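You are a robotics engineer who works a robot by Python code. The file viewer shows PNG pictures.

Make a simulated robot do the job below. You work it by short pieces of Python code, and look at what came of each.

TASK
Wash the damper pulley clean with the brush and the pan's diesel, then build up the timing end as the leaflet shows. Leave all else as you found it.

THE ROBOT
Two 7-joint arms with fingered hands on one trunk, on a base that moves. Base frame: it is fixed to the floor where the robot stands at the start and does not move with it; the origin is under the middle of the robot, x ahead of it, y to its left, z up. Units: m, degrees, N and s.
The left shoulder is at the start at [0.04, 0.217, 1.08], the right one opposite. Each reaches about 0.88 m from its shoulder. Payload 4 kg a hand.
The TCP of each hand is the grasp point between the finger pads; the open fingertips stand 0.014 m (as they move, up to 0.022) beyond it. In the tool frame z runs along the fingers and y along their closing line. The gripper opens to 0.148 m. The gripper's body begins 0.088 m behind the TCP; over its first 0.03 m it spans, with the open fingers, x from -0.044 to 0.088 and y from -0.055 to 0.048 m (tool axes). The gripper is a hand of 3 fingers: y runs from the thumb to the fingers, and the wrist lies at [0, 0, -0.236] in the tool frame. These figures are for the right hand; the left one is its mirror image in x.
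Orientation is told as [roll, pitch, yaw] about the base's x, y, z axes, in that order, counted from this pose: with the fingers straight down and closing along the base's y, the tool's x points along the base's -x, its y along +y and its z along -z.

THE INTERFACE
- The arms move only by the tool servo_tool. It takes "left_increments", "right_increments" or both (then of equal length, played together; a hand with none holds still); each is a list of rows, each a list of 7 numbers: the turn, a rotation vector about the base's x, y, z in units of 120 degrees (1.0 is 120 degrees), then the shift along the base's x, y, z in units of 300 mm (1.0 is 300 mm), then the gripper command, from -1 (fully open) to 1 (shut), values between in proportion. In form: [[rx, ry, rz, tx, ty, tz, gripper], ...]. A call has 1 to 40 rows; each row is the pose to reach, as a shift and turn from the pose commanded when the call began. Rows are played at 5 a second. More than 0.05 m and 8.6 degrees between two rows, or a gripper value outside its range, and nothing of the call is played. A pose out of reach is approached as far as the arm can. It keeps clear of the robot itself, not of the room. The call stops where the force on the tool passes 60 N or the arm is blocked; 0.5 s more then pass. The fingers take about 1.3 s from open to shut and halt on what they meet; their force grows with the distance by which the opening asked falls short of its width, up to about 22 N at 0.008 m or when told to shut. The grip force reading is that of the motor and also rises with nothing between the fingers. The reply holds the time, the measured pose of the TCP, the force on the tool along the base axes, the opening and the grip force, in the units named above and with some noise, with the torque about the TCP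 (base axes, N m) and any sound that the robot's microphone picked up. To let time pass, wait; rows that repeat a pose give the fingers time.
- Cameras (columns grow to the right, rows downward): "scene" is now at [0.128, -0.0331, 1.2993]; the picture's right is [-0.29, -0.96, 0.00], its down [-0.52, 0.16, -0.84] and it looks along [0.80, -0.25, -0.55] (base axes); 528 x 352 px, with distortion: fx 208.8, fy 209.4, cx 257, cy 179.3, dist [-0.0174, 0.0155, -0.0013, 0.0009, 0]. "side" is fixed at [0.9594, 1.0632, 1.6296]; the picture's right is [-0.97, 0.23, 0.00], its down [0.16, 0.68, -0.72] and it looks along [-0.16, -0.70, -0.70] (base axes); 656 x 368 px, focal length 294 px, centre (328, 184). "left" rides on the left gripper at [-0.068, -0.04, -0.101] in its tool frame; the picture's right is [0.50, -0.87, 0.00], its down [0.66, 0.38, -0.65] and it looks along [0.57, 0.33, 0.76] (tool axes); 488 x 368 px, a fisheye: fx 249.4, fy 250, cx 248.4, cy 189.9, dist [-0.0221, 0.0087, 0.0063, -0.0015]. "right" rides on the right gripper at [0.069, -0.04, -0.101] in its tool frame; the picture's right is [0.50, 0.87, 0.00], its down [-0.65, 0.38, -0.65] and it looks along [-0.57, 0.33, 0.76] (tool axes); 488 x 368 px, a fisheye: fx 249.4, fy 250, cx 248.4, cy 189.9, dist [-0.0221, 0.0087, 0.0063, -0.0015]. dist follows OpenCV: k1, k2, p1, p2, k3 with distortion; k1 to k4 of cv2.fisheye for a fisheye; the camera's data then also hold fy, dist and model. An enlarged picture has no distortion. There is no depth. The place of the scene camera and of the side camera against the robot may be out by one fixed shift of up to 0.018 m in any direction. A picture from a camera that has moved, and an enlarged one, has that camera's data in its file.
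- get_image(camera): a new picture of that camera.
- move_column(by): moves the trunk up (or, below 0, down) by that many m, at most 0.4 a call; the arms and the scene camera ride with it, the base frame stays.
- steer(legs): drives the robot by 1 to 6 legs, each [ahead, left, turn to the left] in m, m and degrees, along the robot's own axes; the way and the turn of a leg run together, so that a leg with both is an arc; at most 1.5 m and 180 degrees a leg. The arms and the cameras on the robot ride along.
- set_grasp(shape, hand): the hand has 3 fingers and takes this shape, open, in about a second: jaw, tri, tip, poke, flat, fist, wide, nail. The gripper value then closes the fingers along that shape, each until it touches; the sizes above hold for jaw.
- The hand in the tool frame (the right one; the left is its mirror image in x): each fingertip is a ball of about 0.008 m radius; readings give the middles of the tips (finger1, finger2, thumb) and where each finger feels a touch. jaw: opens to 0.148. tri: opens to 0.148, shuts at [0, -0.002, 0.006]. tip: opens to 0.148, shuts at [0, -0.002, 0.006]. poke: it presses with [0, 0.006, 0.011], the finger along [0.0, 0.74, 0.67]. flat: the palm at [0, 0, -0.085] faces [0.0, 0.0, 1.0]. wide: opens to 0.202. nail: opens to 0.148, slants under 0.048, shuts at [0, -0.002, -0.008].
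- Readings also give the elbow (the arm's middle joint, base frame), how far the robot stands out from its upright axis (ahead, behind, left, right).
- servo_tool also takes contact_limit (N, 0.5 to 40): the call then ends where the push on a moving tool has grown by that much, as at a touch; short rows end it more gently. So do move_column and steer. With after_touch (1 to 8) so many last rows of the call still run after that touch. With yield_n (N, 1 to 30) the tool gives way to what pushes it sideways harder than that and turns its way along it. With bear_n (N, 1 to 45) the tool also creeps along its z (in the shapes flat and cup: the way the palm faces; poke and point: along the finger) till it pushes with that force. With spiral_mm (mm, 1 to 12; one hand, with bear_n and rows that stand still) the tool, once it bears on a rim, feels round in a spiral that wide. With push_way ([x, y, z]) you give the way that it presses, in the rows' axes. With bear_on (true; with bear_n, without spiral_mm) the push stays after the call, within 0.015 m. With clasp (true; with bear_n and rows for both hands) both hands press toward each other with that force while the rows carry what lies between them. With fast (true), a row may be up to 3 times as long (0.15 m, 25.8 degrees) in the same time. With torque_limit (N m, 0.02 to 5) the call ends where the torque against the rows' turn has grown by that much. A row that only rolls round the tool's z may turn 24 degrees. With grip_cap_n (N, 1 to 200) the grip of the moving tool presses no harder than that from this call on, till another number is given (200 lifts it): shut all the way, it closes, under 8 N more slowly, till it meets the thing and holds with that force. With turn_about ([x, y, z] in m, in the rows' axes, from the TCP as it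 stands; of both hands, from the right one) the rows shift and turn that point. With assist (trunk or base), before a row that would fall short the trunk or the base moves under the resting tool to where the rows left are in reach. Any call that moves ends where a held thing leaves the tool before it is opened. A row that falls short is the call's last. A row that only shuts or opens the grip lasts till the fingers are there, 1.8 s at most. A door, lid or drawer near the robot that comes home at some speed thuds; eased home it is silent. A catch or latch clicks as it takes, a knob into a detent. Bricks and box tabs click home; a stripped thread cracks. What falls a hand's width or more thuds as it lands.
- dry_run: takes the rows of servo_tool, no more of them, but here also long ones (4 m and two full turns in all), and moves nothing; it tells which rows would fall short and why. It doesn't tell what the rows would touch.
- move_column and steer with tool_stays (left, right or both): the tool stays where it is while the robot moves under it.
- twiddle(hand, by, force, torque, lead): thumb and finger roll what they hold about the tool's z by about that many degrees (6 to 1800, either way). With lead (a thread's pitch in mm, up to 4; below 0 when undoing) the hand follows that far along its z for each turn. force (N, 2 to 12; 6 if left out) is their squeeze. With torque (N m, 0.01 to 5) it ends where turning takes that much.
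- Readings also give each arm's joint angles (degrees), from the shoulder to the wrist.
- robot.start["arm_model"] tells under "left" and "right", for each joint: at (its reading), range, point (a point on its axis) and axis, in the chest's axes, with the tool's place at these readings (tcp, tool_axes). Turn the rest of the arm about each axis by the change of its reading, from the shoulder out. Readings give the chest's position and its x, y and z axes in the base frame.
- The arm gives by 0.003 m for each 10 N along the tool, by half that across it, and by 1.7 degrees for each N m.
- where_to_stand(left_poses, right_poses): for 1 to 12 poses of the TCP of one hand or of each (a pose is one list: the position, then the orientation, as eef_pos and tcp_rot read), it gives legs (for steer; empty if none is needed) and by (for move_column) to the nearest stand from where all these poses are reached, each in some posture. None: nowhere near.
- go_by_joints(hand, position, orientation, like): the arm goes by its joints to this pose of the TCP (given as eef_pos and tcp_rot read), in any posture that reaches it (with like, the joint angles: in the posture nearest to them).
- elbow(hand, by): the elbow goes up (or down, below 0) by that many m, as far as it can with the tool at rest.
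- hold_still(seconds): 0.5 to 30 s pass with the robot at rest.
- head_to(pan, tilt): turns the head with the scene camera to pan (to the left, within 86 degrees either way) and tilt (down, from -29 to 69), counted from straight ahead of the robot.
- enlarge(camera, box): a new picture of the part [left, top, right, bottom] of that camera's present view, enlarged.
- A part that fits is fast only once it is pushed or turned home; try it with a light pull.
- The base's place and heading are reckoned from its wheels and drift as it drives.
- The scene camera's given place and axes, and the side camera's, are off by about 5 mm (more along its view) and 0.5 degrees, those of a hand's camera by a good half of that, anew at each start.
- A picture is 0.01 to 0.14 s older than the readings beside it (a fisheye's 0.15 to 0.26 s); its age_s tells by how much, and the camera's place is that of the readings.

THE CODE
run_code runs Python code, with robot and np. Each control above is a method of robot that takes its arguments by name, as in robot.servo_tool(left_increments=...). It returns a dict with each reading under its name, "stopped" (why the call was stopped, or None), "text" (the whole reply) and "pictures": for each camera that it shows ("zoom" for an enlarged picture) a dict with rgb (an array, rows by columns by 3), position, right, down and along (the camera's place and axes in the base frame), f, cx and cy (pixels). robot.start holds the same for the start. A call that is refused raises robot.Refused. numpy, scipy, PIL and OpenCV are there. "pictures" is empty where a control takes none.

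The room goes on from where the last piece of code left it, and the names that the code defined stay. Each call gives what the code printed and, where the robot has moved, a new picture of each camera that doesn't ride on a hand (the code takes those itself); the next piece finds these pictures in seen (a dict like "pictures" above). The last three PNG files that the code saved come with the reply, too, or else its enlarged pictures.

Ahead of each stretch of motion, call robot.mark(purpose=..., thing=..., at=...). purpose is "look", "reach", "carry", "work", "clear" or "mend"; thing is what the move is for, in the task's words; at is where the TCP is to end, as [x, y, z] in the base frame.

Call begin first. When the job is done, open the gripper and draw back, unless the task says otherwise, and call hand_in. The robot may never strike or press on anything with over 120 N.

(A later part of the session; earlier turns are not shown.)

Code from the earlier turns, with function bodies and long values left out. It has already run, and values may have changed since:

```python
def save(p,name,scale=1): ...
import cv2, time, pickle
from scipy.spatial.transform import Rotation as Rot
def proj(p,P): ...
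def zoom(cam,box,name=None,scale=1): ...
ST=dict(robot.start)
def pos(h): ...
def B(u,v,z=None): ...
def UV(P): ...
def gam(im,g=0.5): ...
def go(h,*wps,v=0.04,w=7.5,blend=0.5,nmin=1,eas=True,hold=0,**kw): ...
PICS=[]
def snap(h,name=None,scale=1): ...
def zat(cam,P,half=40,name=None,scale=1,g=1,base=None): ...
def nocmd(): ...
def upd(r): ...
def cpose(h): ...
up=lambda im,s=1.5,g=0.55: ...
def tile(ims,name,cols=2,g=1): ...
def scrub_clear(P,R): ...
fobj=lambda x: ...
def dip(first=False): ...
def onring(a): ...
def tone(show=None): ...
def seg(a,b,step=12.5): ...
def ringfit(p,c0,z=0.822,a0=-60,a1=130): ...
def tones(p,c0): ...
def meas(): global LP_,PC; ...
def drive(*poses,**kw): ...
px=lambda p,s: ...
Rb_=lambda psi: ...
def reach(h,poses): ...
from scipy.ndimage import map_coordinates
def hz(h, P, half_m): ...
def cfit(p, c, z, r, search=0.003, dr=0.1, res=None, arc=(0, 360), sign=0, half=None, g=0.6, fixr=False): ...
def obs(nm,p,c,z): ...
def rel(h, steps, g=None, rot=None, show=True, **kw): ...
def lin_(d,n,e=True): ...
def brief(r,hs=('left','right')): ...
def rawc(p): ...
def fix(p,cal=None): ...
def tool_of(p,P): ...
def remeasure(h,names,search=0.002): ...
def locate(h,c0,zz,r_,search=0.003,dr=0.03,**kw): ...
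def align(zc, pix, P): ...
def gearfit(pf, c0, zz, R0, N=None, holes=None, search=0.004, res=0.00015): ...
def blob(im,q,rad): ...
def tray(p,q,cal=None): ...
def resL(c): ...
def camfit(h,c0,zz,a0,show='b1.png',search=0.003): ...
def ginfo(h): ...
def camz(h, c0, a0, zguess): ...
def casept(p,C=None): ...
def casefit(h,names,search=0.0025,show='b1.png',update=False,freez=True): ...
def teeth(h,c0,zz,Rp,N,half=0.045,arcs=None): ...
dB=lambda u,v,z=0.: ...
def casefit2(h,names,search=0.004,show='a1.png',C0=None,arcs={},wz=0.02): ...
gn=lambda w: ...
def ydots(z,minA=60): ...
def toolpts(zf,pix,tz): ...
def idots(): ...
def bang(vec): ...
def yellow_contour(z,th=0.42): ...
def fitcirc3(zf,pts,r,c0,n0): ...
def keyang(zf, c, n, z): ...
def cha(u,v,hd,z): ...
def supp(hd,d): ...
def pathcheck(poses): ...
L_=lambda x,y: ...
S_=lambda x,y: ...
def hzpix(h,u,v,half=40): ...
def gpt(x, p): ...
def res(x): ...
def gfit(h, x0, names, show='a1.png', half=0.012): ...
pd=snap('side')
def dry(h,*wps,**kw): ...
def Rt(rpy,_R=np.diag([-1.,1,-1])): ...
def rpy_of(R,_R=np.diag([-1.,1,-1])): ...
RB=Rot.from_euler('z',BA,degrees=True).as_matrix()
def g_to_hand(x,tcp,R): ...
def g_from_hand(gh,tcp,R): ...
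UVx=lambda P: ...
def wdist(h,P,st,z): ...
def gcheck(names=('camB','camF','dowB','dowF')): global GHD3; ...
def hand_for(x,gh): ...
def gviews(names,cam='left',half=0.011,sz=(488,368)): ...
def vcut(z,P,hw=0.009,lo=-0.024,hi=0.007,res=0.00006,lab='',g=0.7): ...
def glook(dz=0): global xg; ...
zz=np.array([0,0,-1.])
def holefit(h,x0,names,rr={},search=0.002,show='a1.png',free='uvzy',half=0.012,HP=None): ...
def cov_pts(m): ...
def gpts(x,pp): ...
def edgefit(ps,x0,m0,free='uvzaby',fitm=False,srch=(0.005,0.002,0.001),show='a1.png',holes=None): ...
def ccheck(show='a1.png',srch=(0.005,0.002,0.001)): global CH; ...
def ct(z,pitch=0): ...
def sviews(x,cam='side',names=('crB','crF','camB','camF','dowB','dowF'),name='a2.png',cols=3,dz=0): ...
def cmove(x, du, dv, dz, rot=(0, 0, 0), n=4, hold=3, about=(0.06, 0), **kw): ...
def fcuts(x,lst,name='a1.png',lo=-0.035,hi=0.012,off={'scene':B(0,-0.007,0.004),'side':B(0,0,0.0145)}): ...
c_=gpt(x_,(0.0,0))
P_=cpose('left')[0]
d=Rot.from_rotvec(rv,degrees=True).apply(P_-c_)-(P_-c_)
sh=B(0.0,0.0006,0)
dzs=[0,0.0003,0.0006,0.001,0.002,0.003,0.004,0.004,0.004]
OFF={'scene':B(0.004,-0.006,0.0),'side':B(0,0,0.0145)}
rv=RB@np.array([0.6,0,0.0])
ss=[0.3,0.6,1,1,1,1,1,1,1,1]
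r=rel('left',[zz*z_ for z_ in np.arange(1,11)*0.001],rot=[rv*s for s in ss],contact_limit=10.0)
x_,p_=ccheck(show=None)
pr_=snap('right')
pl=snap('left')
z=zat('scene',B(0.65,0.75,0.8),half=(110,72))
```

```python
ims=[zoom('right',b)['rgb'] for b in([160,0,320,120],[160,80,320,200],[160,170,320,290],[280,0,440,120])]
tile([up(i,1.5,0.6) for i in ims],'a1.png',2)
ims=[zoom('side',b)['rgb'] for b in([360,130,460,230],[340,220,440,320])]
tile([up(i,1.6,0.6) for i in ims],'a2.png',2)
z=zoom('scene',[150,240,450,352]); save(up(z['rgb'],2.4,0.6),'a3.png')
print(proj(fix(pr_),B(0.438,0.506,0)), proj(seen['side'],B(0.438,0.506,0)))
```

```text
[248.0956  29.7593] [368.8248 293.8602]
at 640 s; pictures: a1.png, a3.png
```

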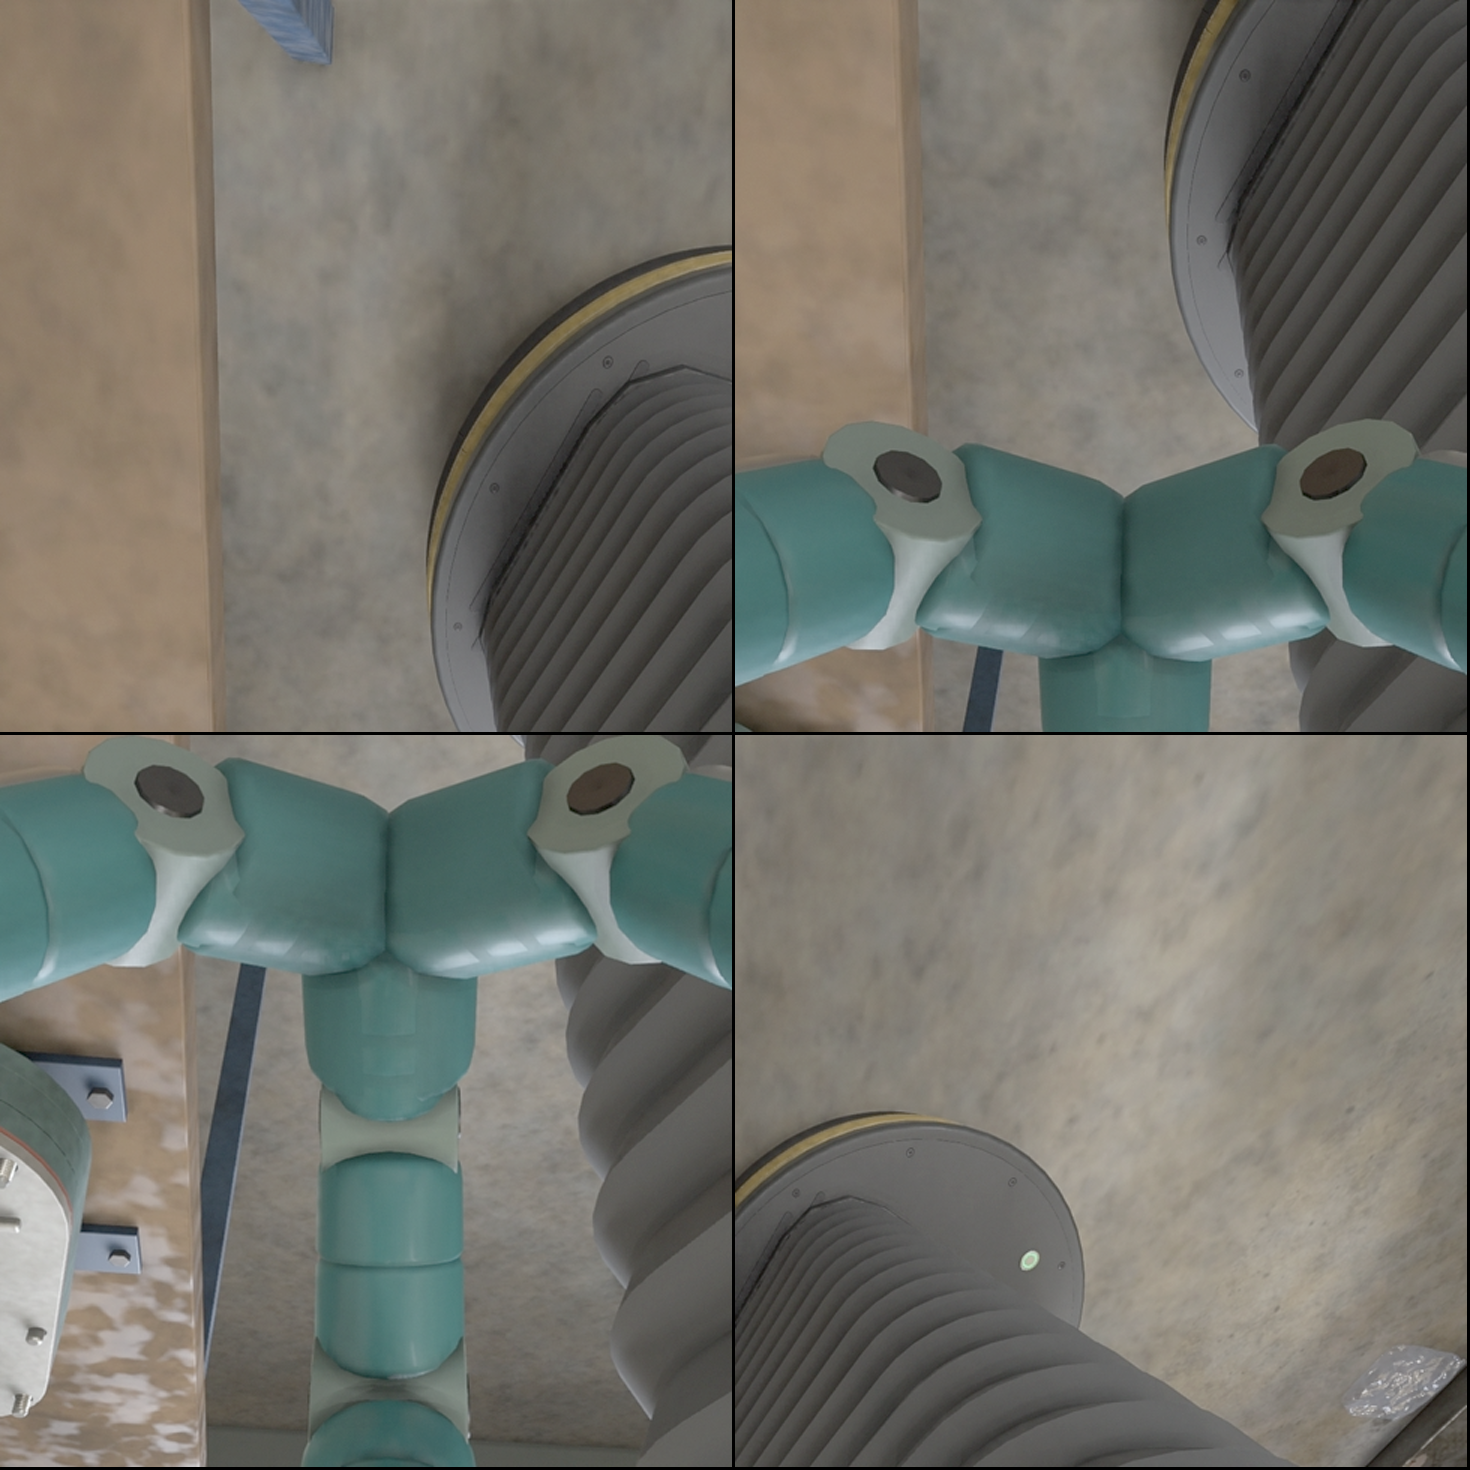

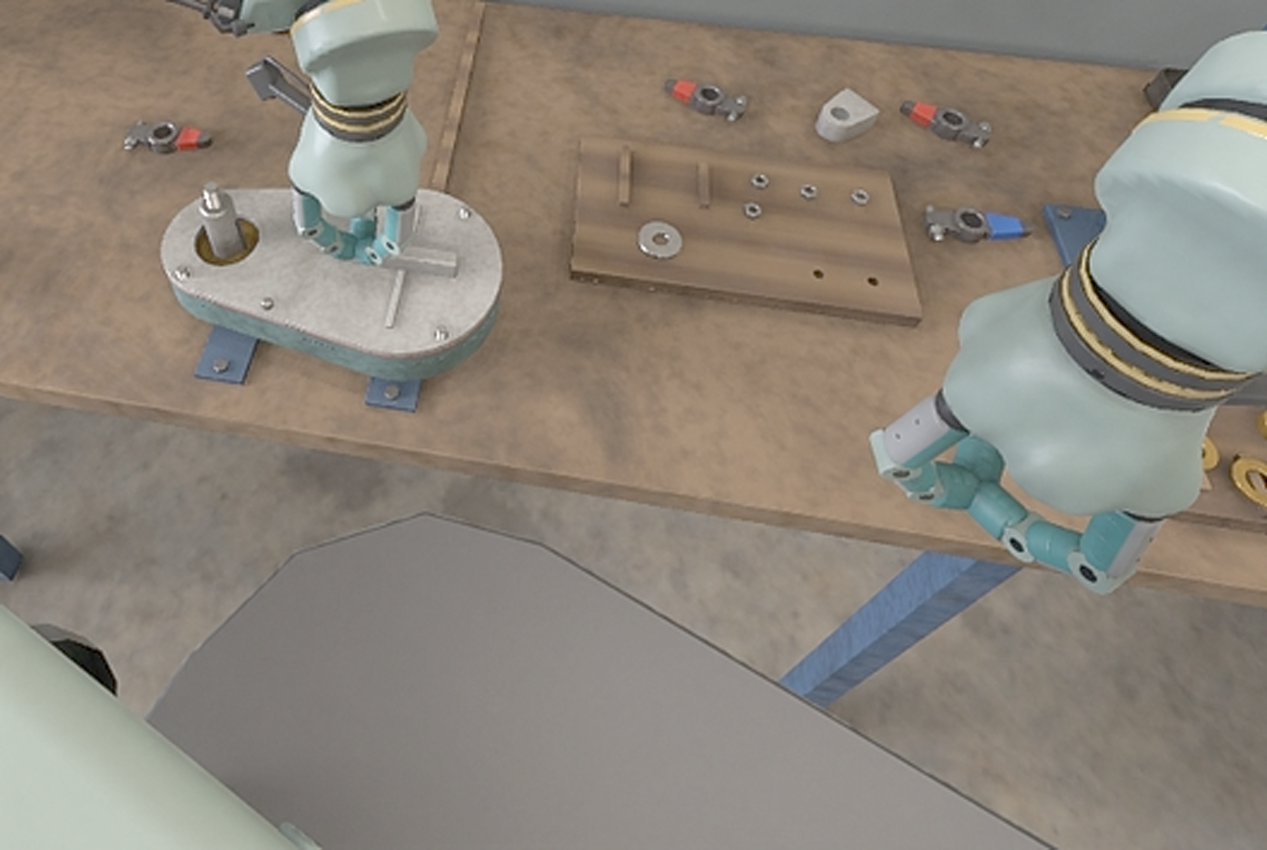

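```python
pn=snap('side')
def norm(im): 
    a=cv2.GaussianBlur(im.astype(np.float32),(0,0),0.8); return a/np.median(a[20:200,20:120],axis=(0,1))
D=np.abs(norm(pn['rgb'])-norm(pd['rgb'])).mean(2)
save(cv2.resize(np.clip(D*900,0,255).astype(np.uint8),None,fx=2.5,fy=2.5,interpolation=cv2.INTER_NEAREST),'a1.png')
ims=[zoom('side',b)['rgb'] for b in([350,80,510,170],[340,160,500,250],[330,240,490,330])]
tile([up(i,1.3,0.6) for i in ims],'a2.png',2)
ims=[zoom('side',b)['rgb'] for b in([190,60,370,160],[170,150,370,262],[160,256,360,368],[496,270,656,368])]
tile([up(i,1.3,0.6) for i in ims],'a3.png',2)
```

```text
at 640 s; pictures: a1.png, a2.png, a3.png
```

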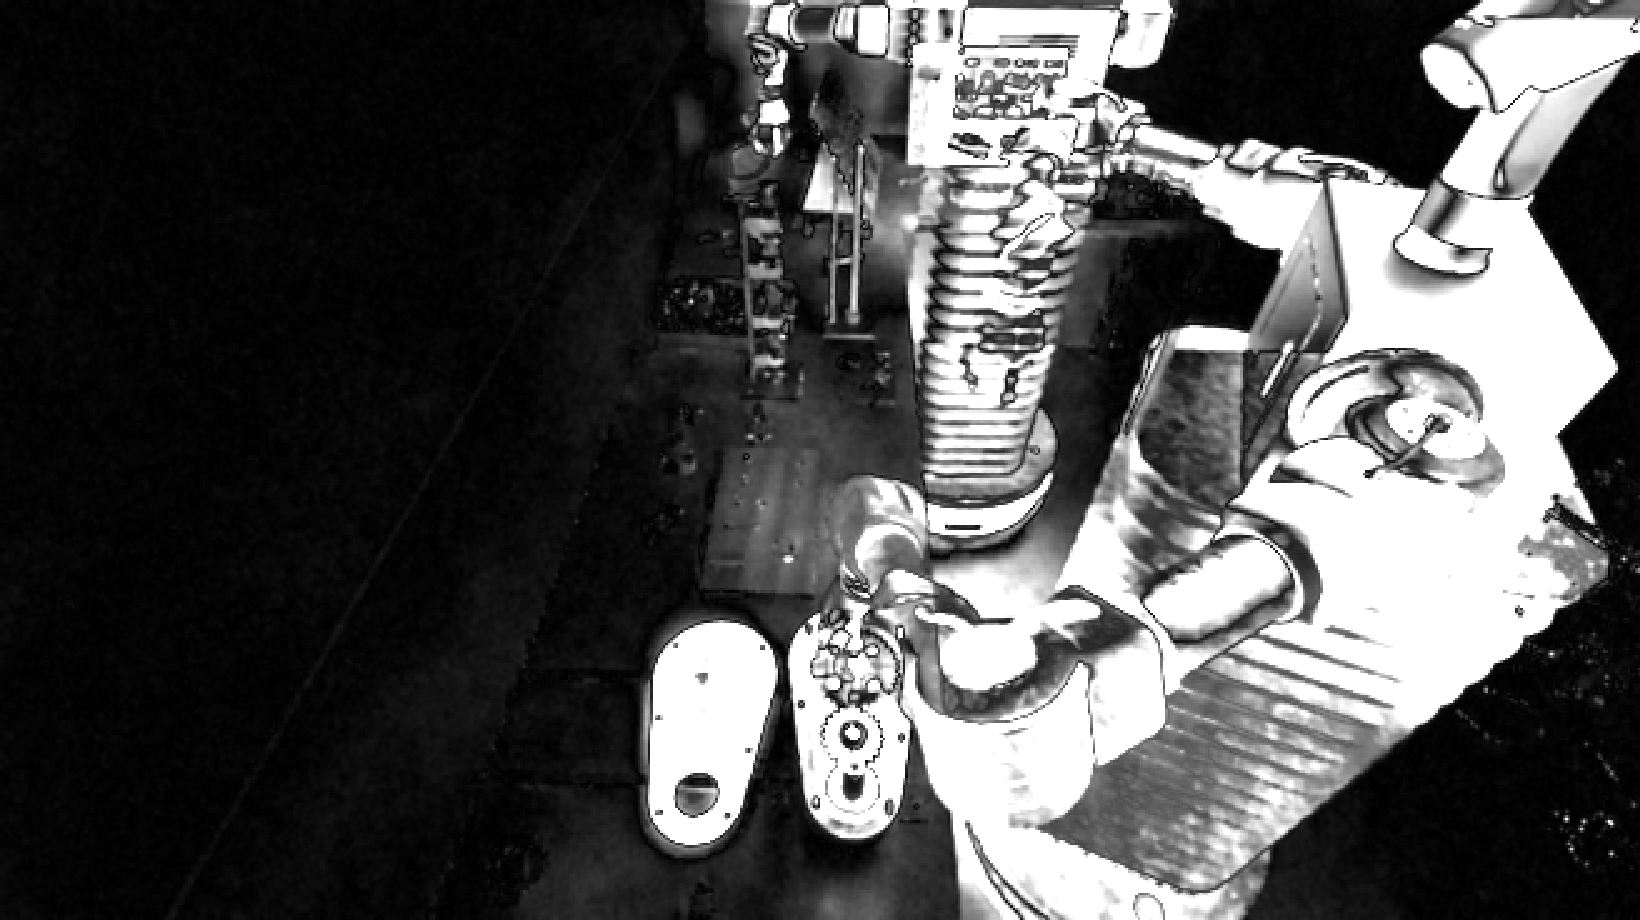

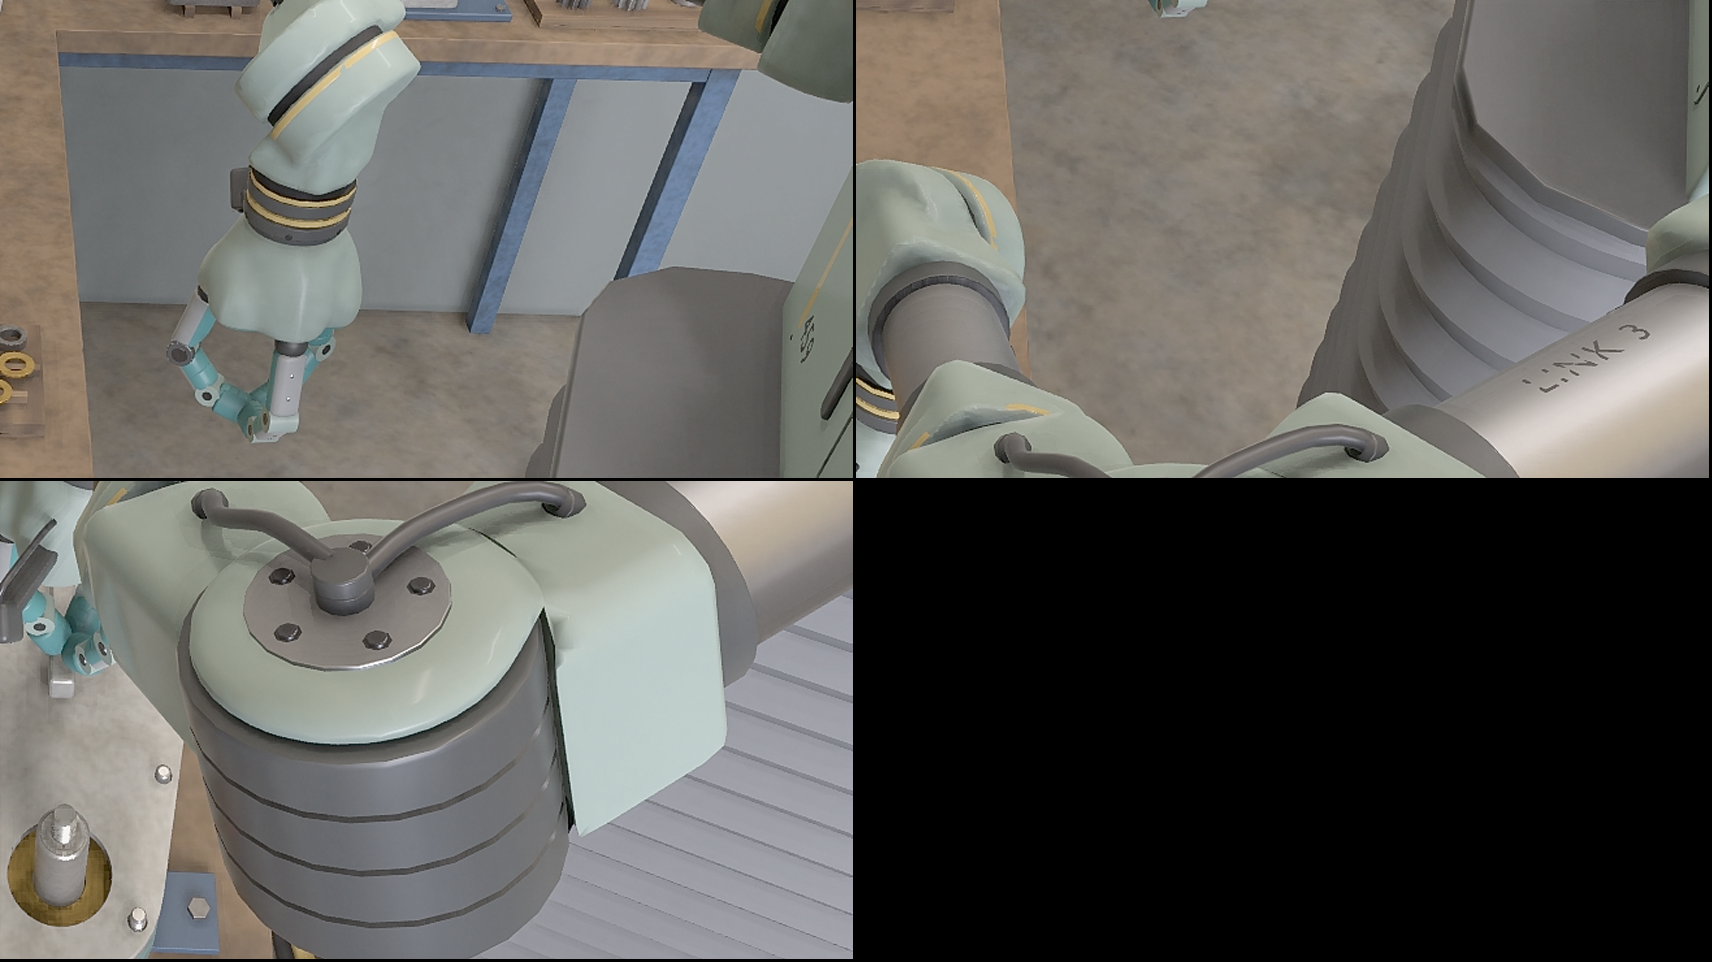

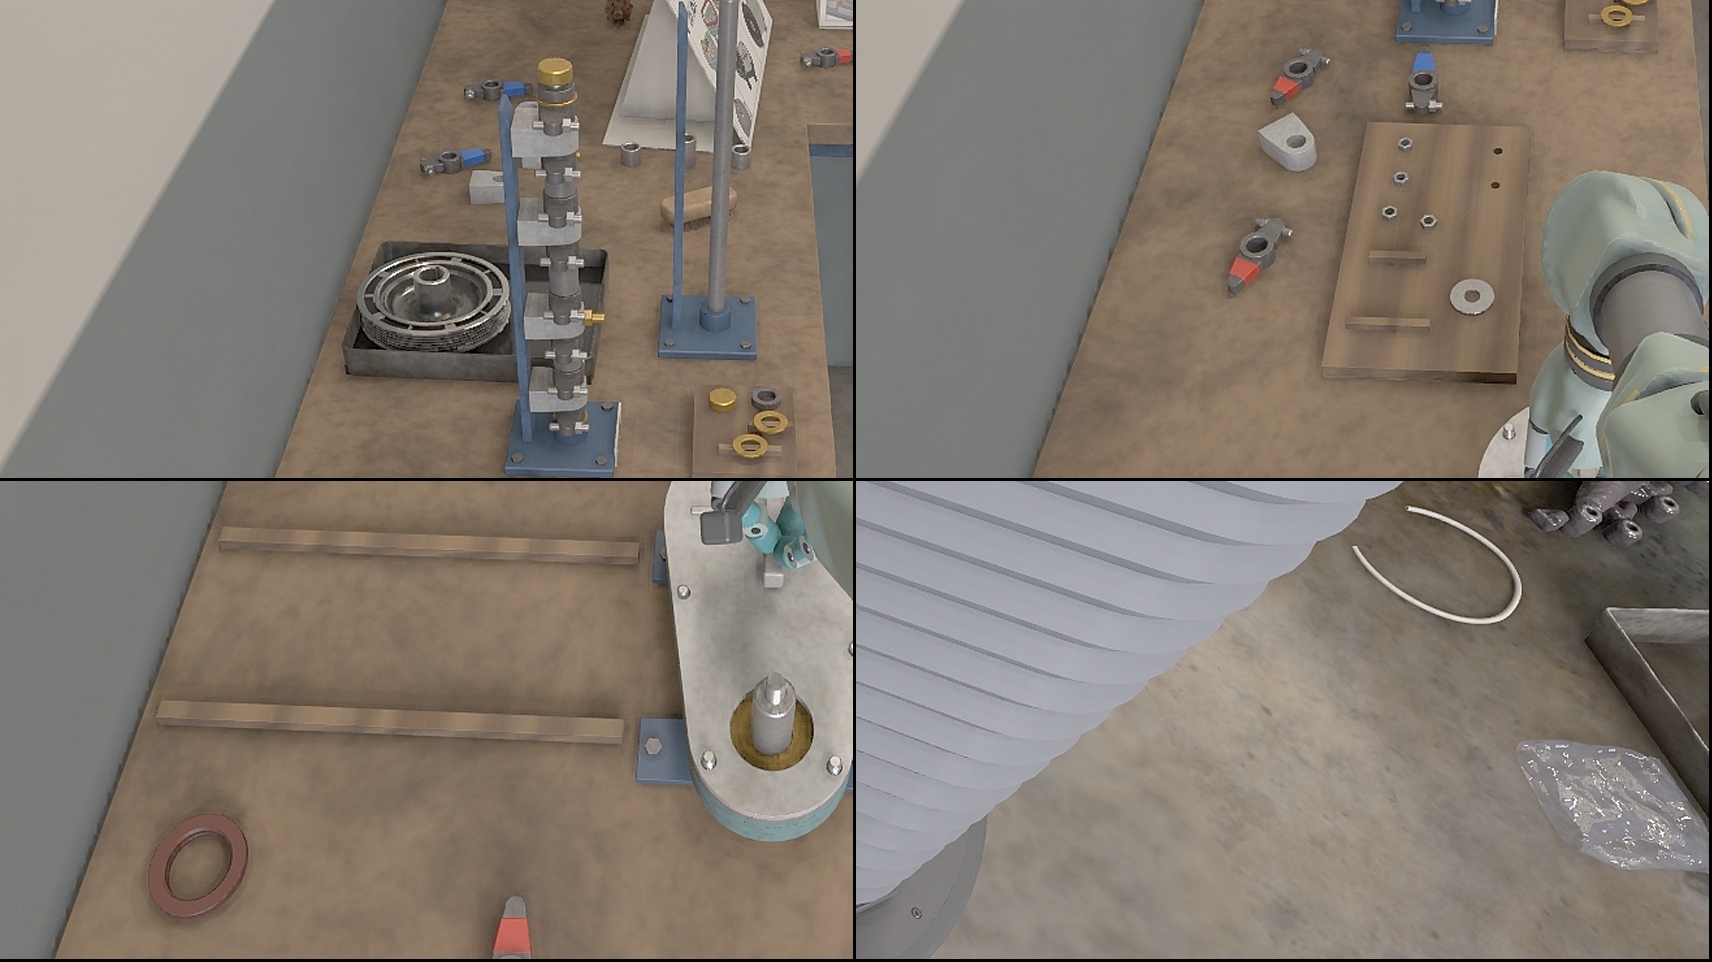

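```python
ims=[zoom('scene',b)['rgb'] for b in([70,230,200,317],[180,250,310,337],[290,265,420,352],[398,265,528,352])]
tile([up(i,1.5,0.55) for i in ims],'a1.png',2)
ims=[zoom('left',b)['rgb'] for b in([0,20,150,133],[0,110,150,223],[170,230,320,343],[0,200,150,313])]
tile([up(i,1.4,0.55) for i in ims],'a2.png',2)
```

```text
at 640 s; pictures: a1.png, a2.png
```

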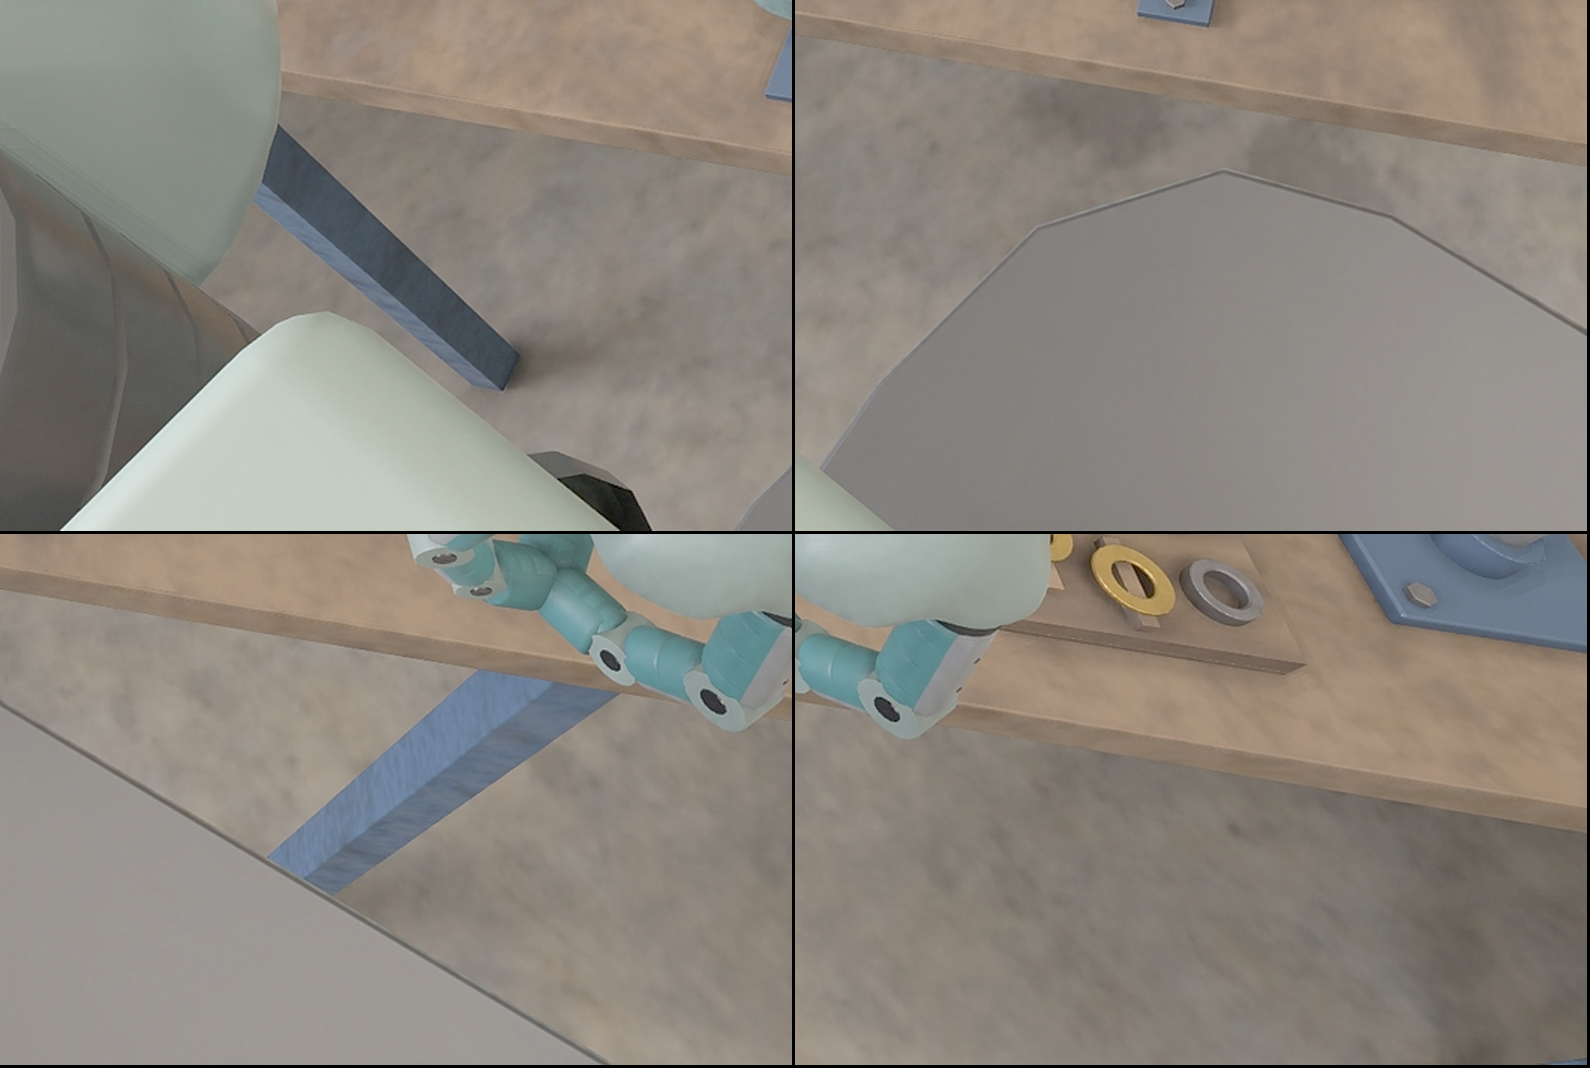

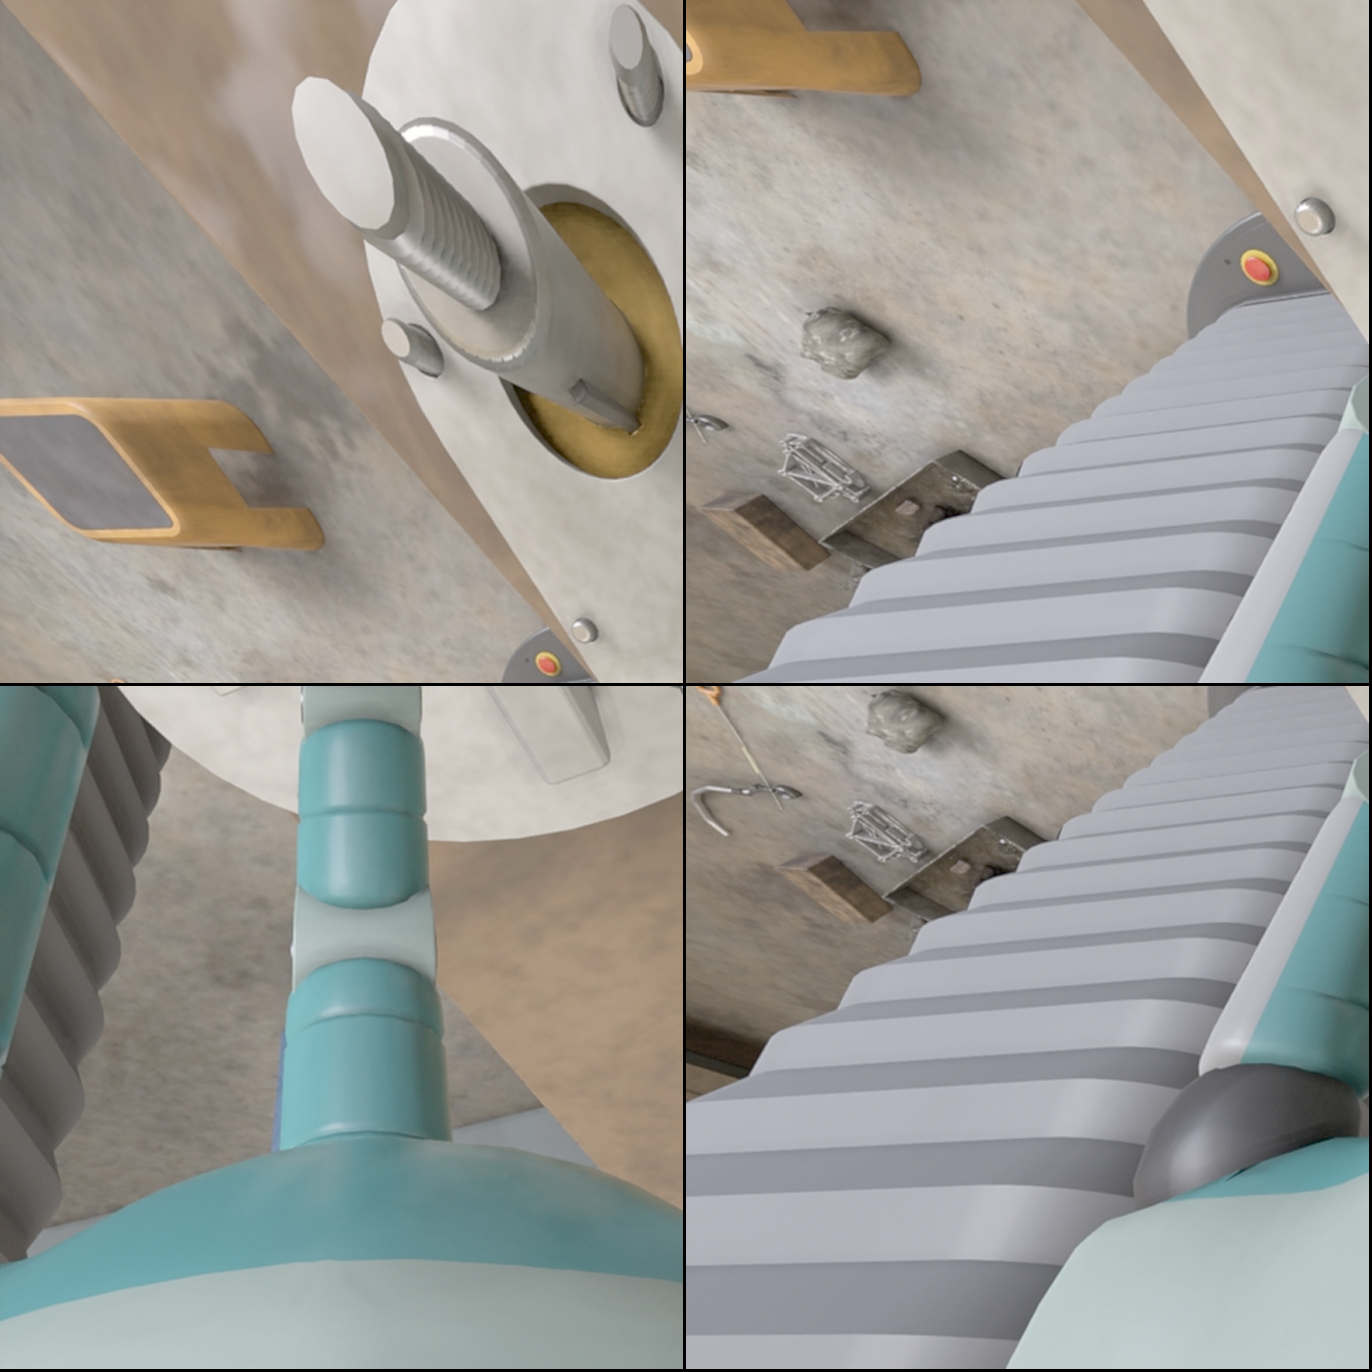

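```python
def floormap(cam,c=(0.2,0.5),half=(0.9,1.1),res=0.002,n=(4,3),z=0.005,g=0.6):
    p=snap(cam); PICS.pop(); H_,W_=p['rgb'].shape[:2]; pp=fix(p) if cam in('left','right') else p
    us=np.arange(c[0]+half[0],c[0]-half[0],-res); vs=np.arange(c[1]+half[1],c[1]-half[1],-res); U_,V_=np.meshgrid(us,vs,indexing='ij')
    Q=np.stack([U_.ravel(),V_.ravel(),np.full(U_.size,z)],1)@RB.T; base_=proj(pp,Q); fr=(Q-np.array(pp['position']))@np.array(pp['along'])>0.02
    out=np.zeros((U_.size,3),np.uint8); wx,wy=W_/n[0],H_/n[1]
    for i in range(n[0]):
        for j in range(n[1]):
            m=fr&(base_[:,0]>=i*wx)&(base_[:,0]<(i+1)*wx)&(base_[:,1]>=j*wy)&(base_[:,1]<(j+1)*wy)
            if m.sum()<200: continue
            z_=zoom(cam,[max(0,i*wx-8),max(0,j*wy-8),min(W_,(i+1)*wx+8),min(H_,(j+1)*wy+8)])
            if cam in('left','right'): z_['hand']=cam; z_=fix(z_)
            uv=proj(z_,Q[m]); im=gam(z_['rgb'],g)
            out[m]=np.stack([map_coordinates(im[...,k],[uv[:,1],uv[:,0]],order=1) for k in range(3)],1)
    out=out.reshape(U_.shape+(3,))
    for u in np.arange(np.ceil(us[-1]*5)/5,us[0],0.2): y=int((us[0]-u)/res); cv2.line(out,(0,y),(12,y),(255,255,0),1); cv2.putText(out,'%.1f'%u,(14,y+4),0,0.4,(255,255,0),1)
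    for v in np.arange(np.ceil(vs[-1]*5)/5,vs[0],0.2): x=int((vs[0]-v)/res); cv2.line(out,(x,0),(x,12),(255,255,0),1); cv2.putText(out,'%.1f'%v,(x-8,24),0,0.4,(255,255,0),1)
    return out
save(floormap('right',res=0.0015),'a1.png'); save(floormap('scene',res=0.0015),'a2.png'); save(floormap('side',res=0.0015,n=(6,4)),'a3.png')
```

```text
at 640 s; pictures: a1.png, a2.png, a3.png
```

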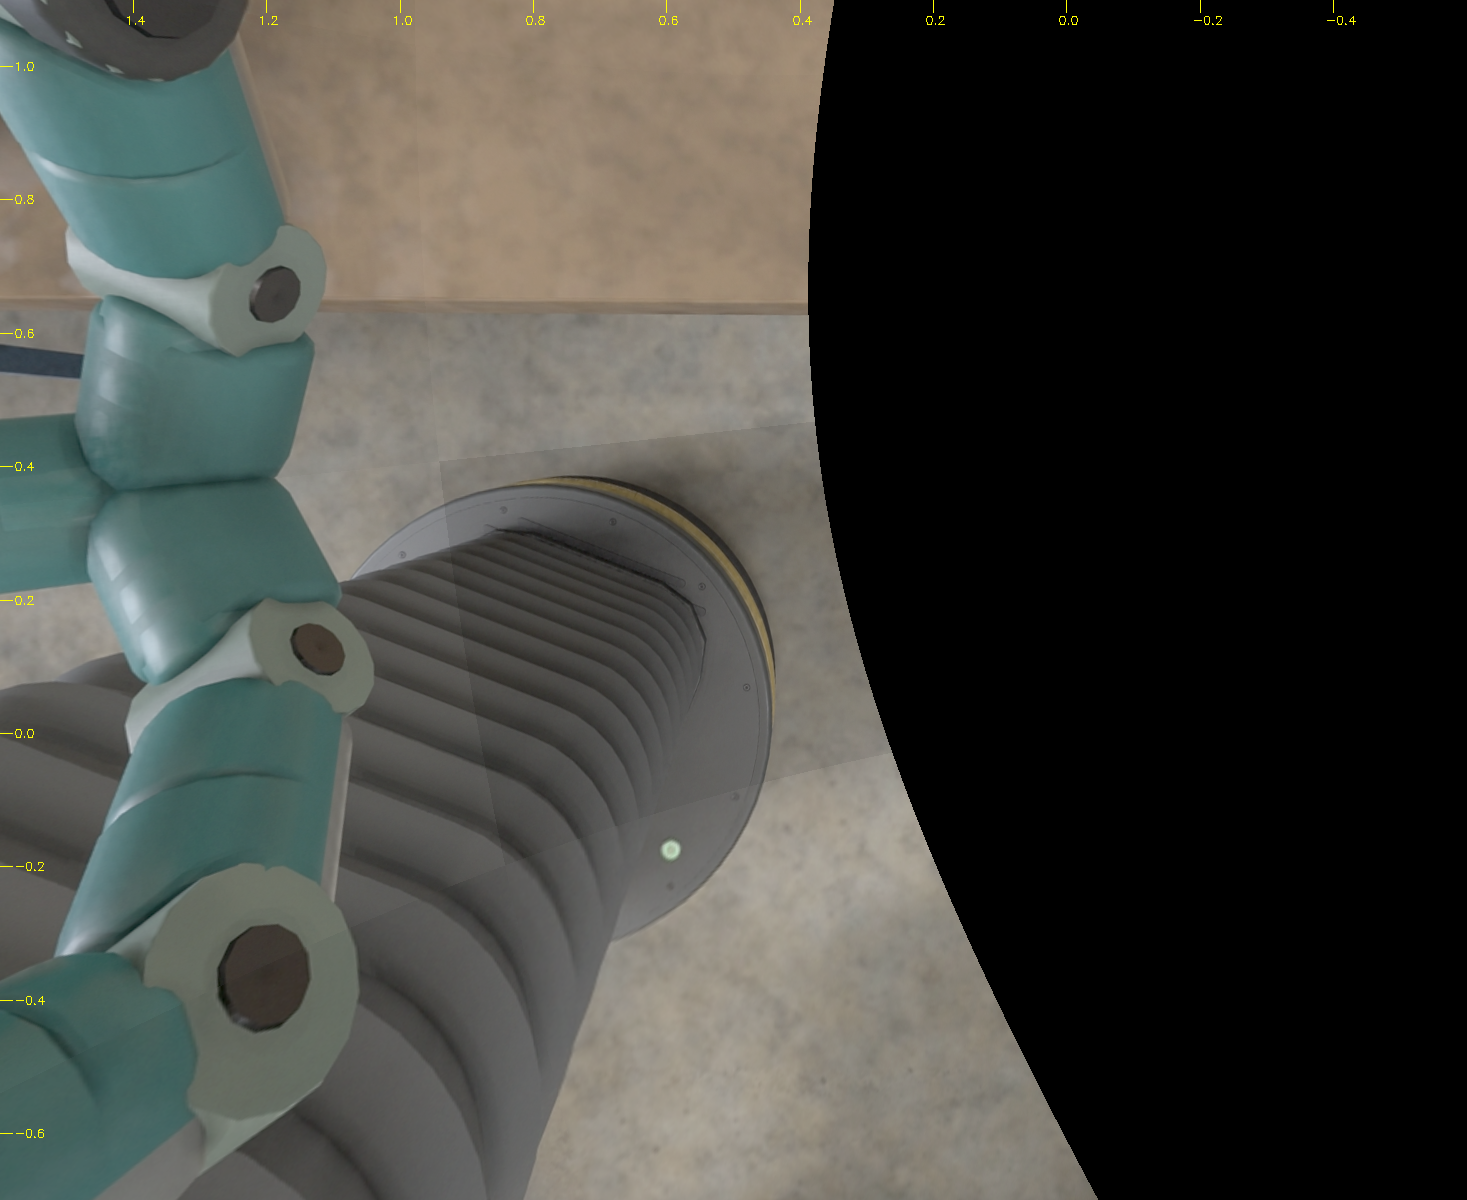

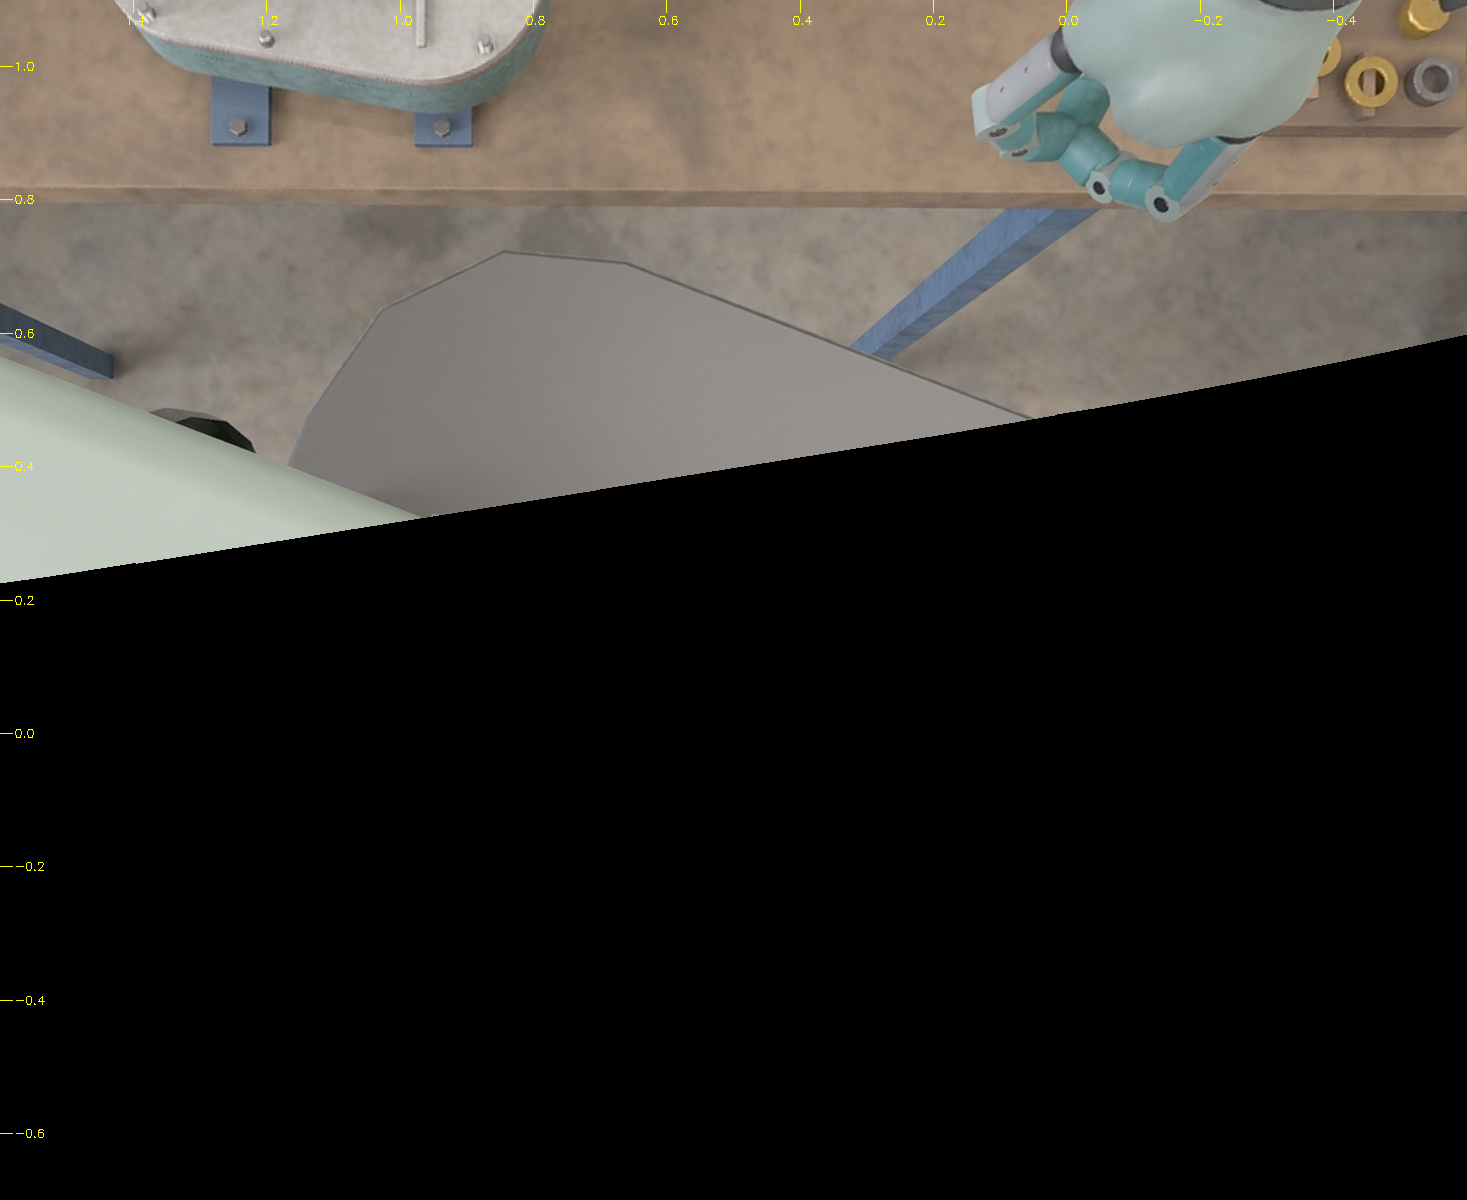

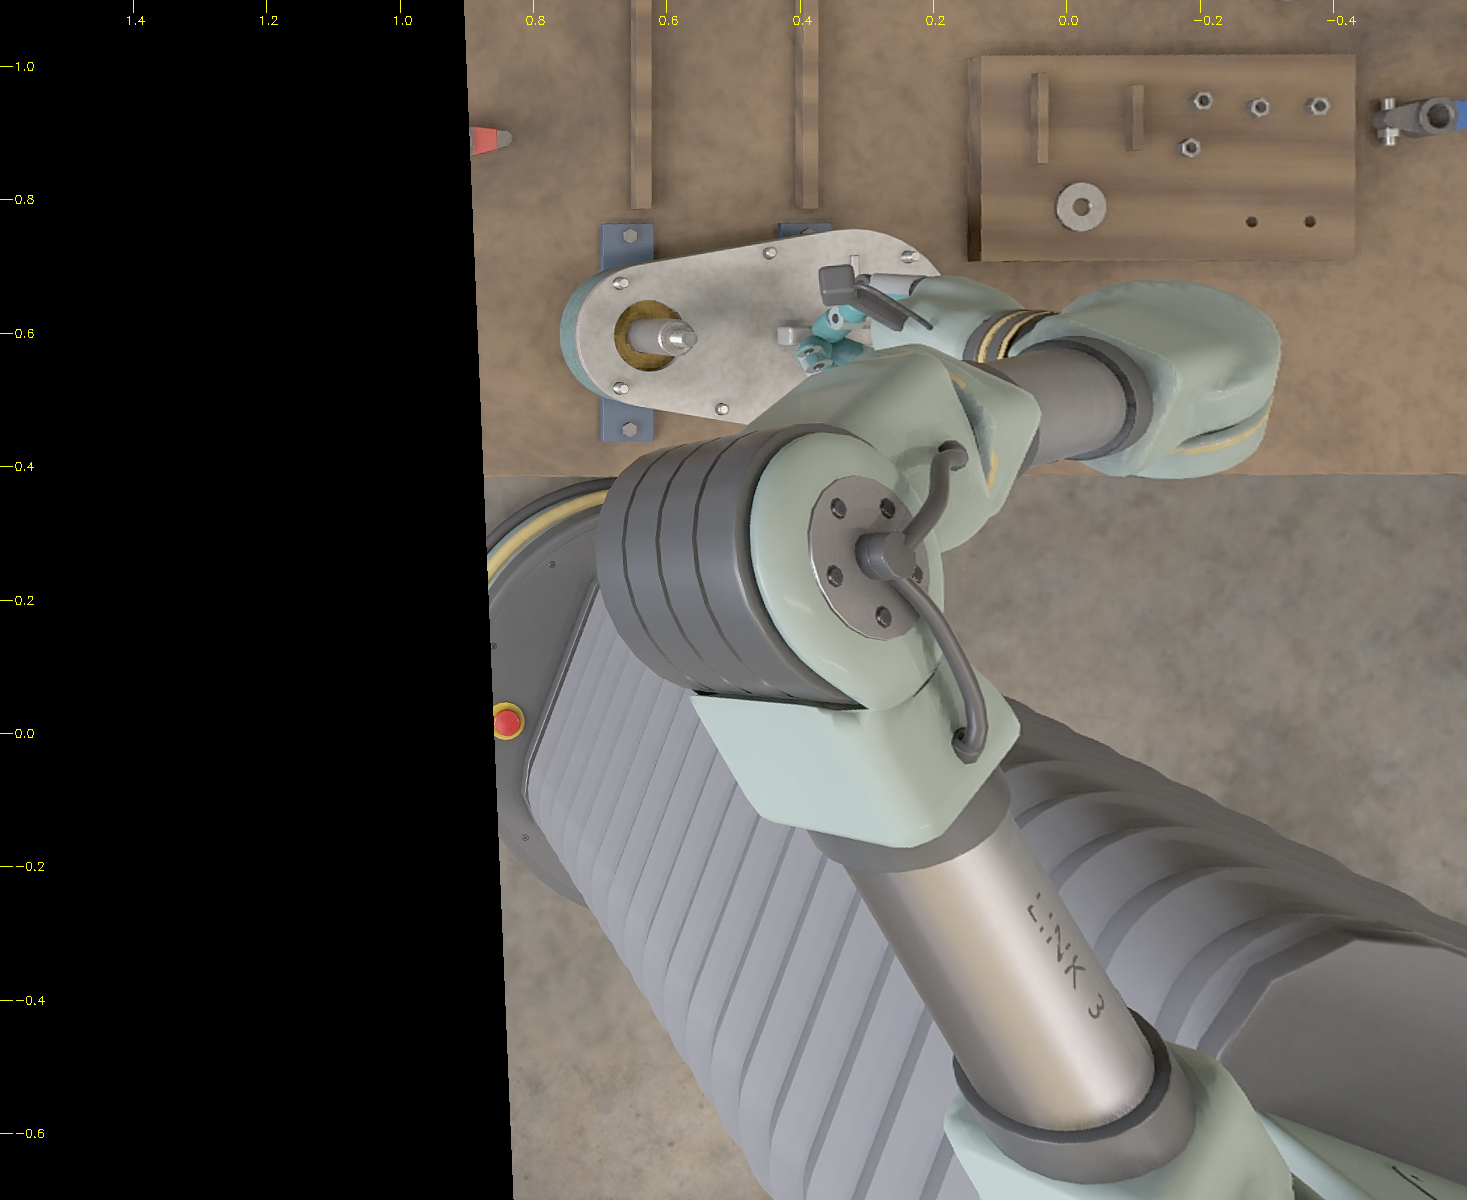

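```python
nocmd()
robot.mark(purpose='clear',thing='timing cover',at=[float(x) for x in B(0.70,0.97,0.99)])
Pa,Ra=cpose('left')
r=go('left',(Pa+[0,0,0.06],Ra,0.7),(B(0.64,0.89,0.98),Rb_(90),0.3),(B(0.72,0.97,0.99),Rb_(90),0.0),v=0.04)
robot.mark(purpose='look',thing='big nut that fell',at=[float(x) for x in pos('right')])
r=upd(robot.head_to(pan=-55,tilt=60))
save(floormap('scene',res=0.0015),'a1.png'); save(floormap('side',res=0.0015,n=(6,4)),'a2.png'); save(floormap('left',res=0.0015),'a3.png')
```

```text
t=642.3 stop=None
 left uvz=[0.7181 0.9711 0.9898] rot=[-0.2, 0.1, 74.8] F=[1.0, 0.3, 0.1] T=[0.02, 0.0, 0.02] w=0.0729 gf=0.1 el=[0.5  1.15 1.27]
at 644 s; pictures: scene, side, a1.png, a2.png, a3.png
```

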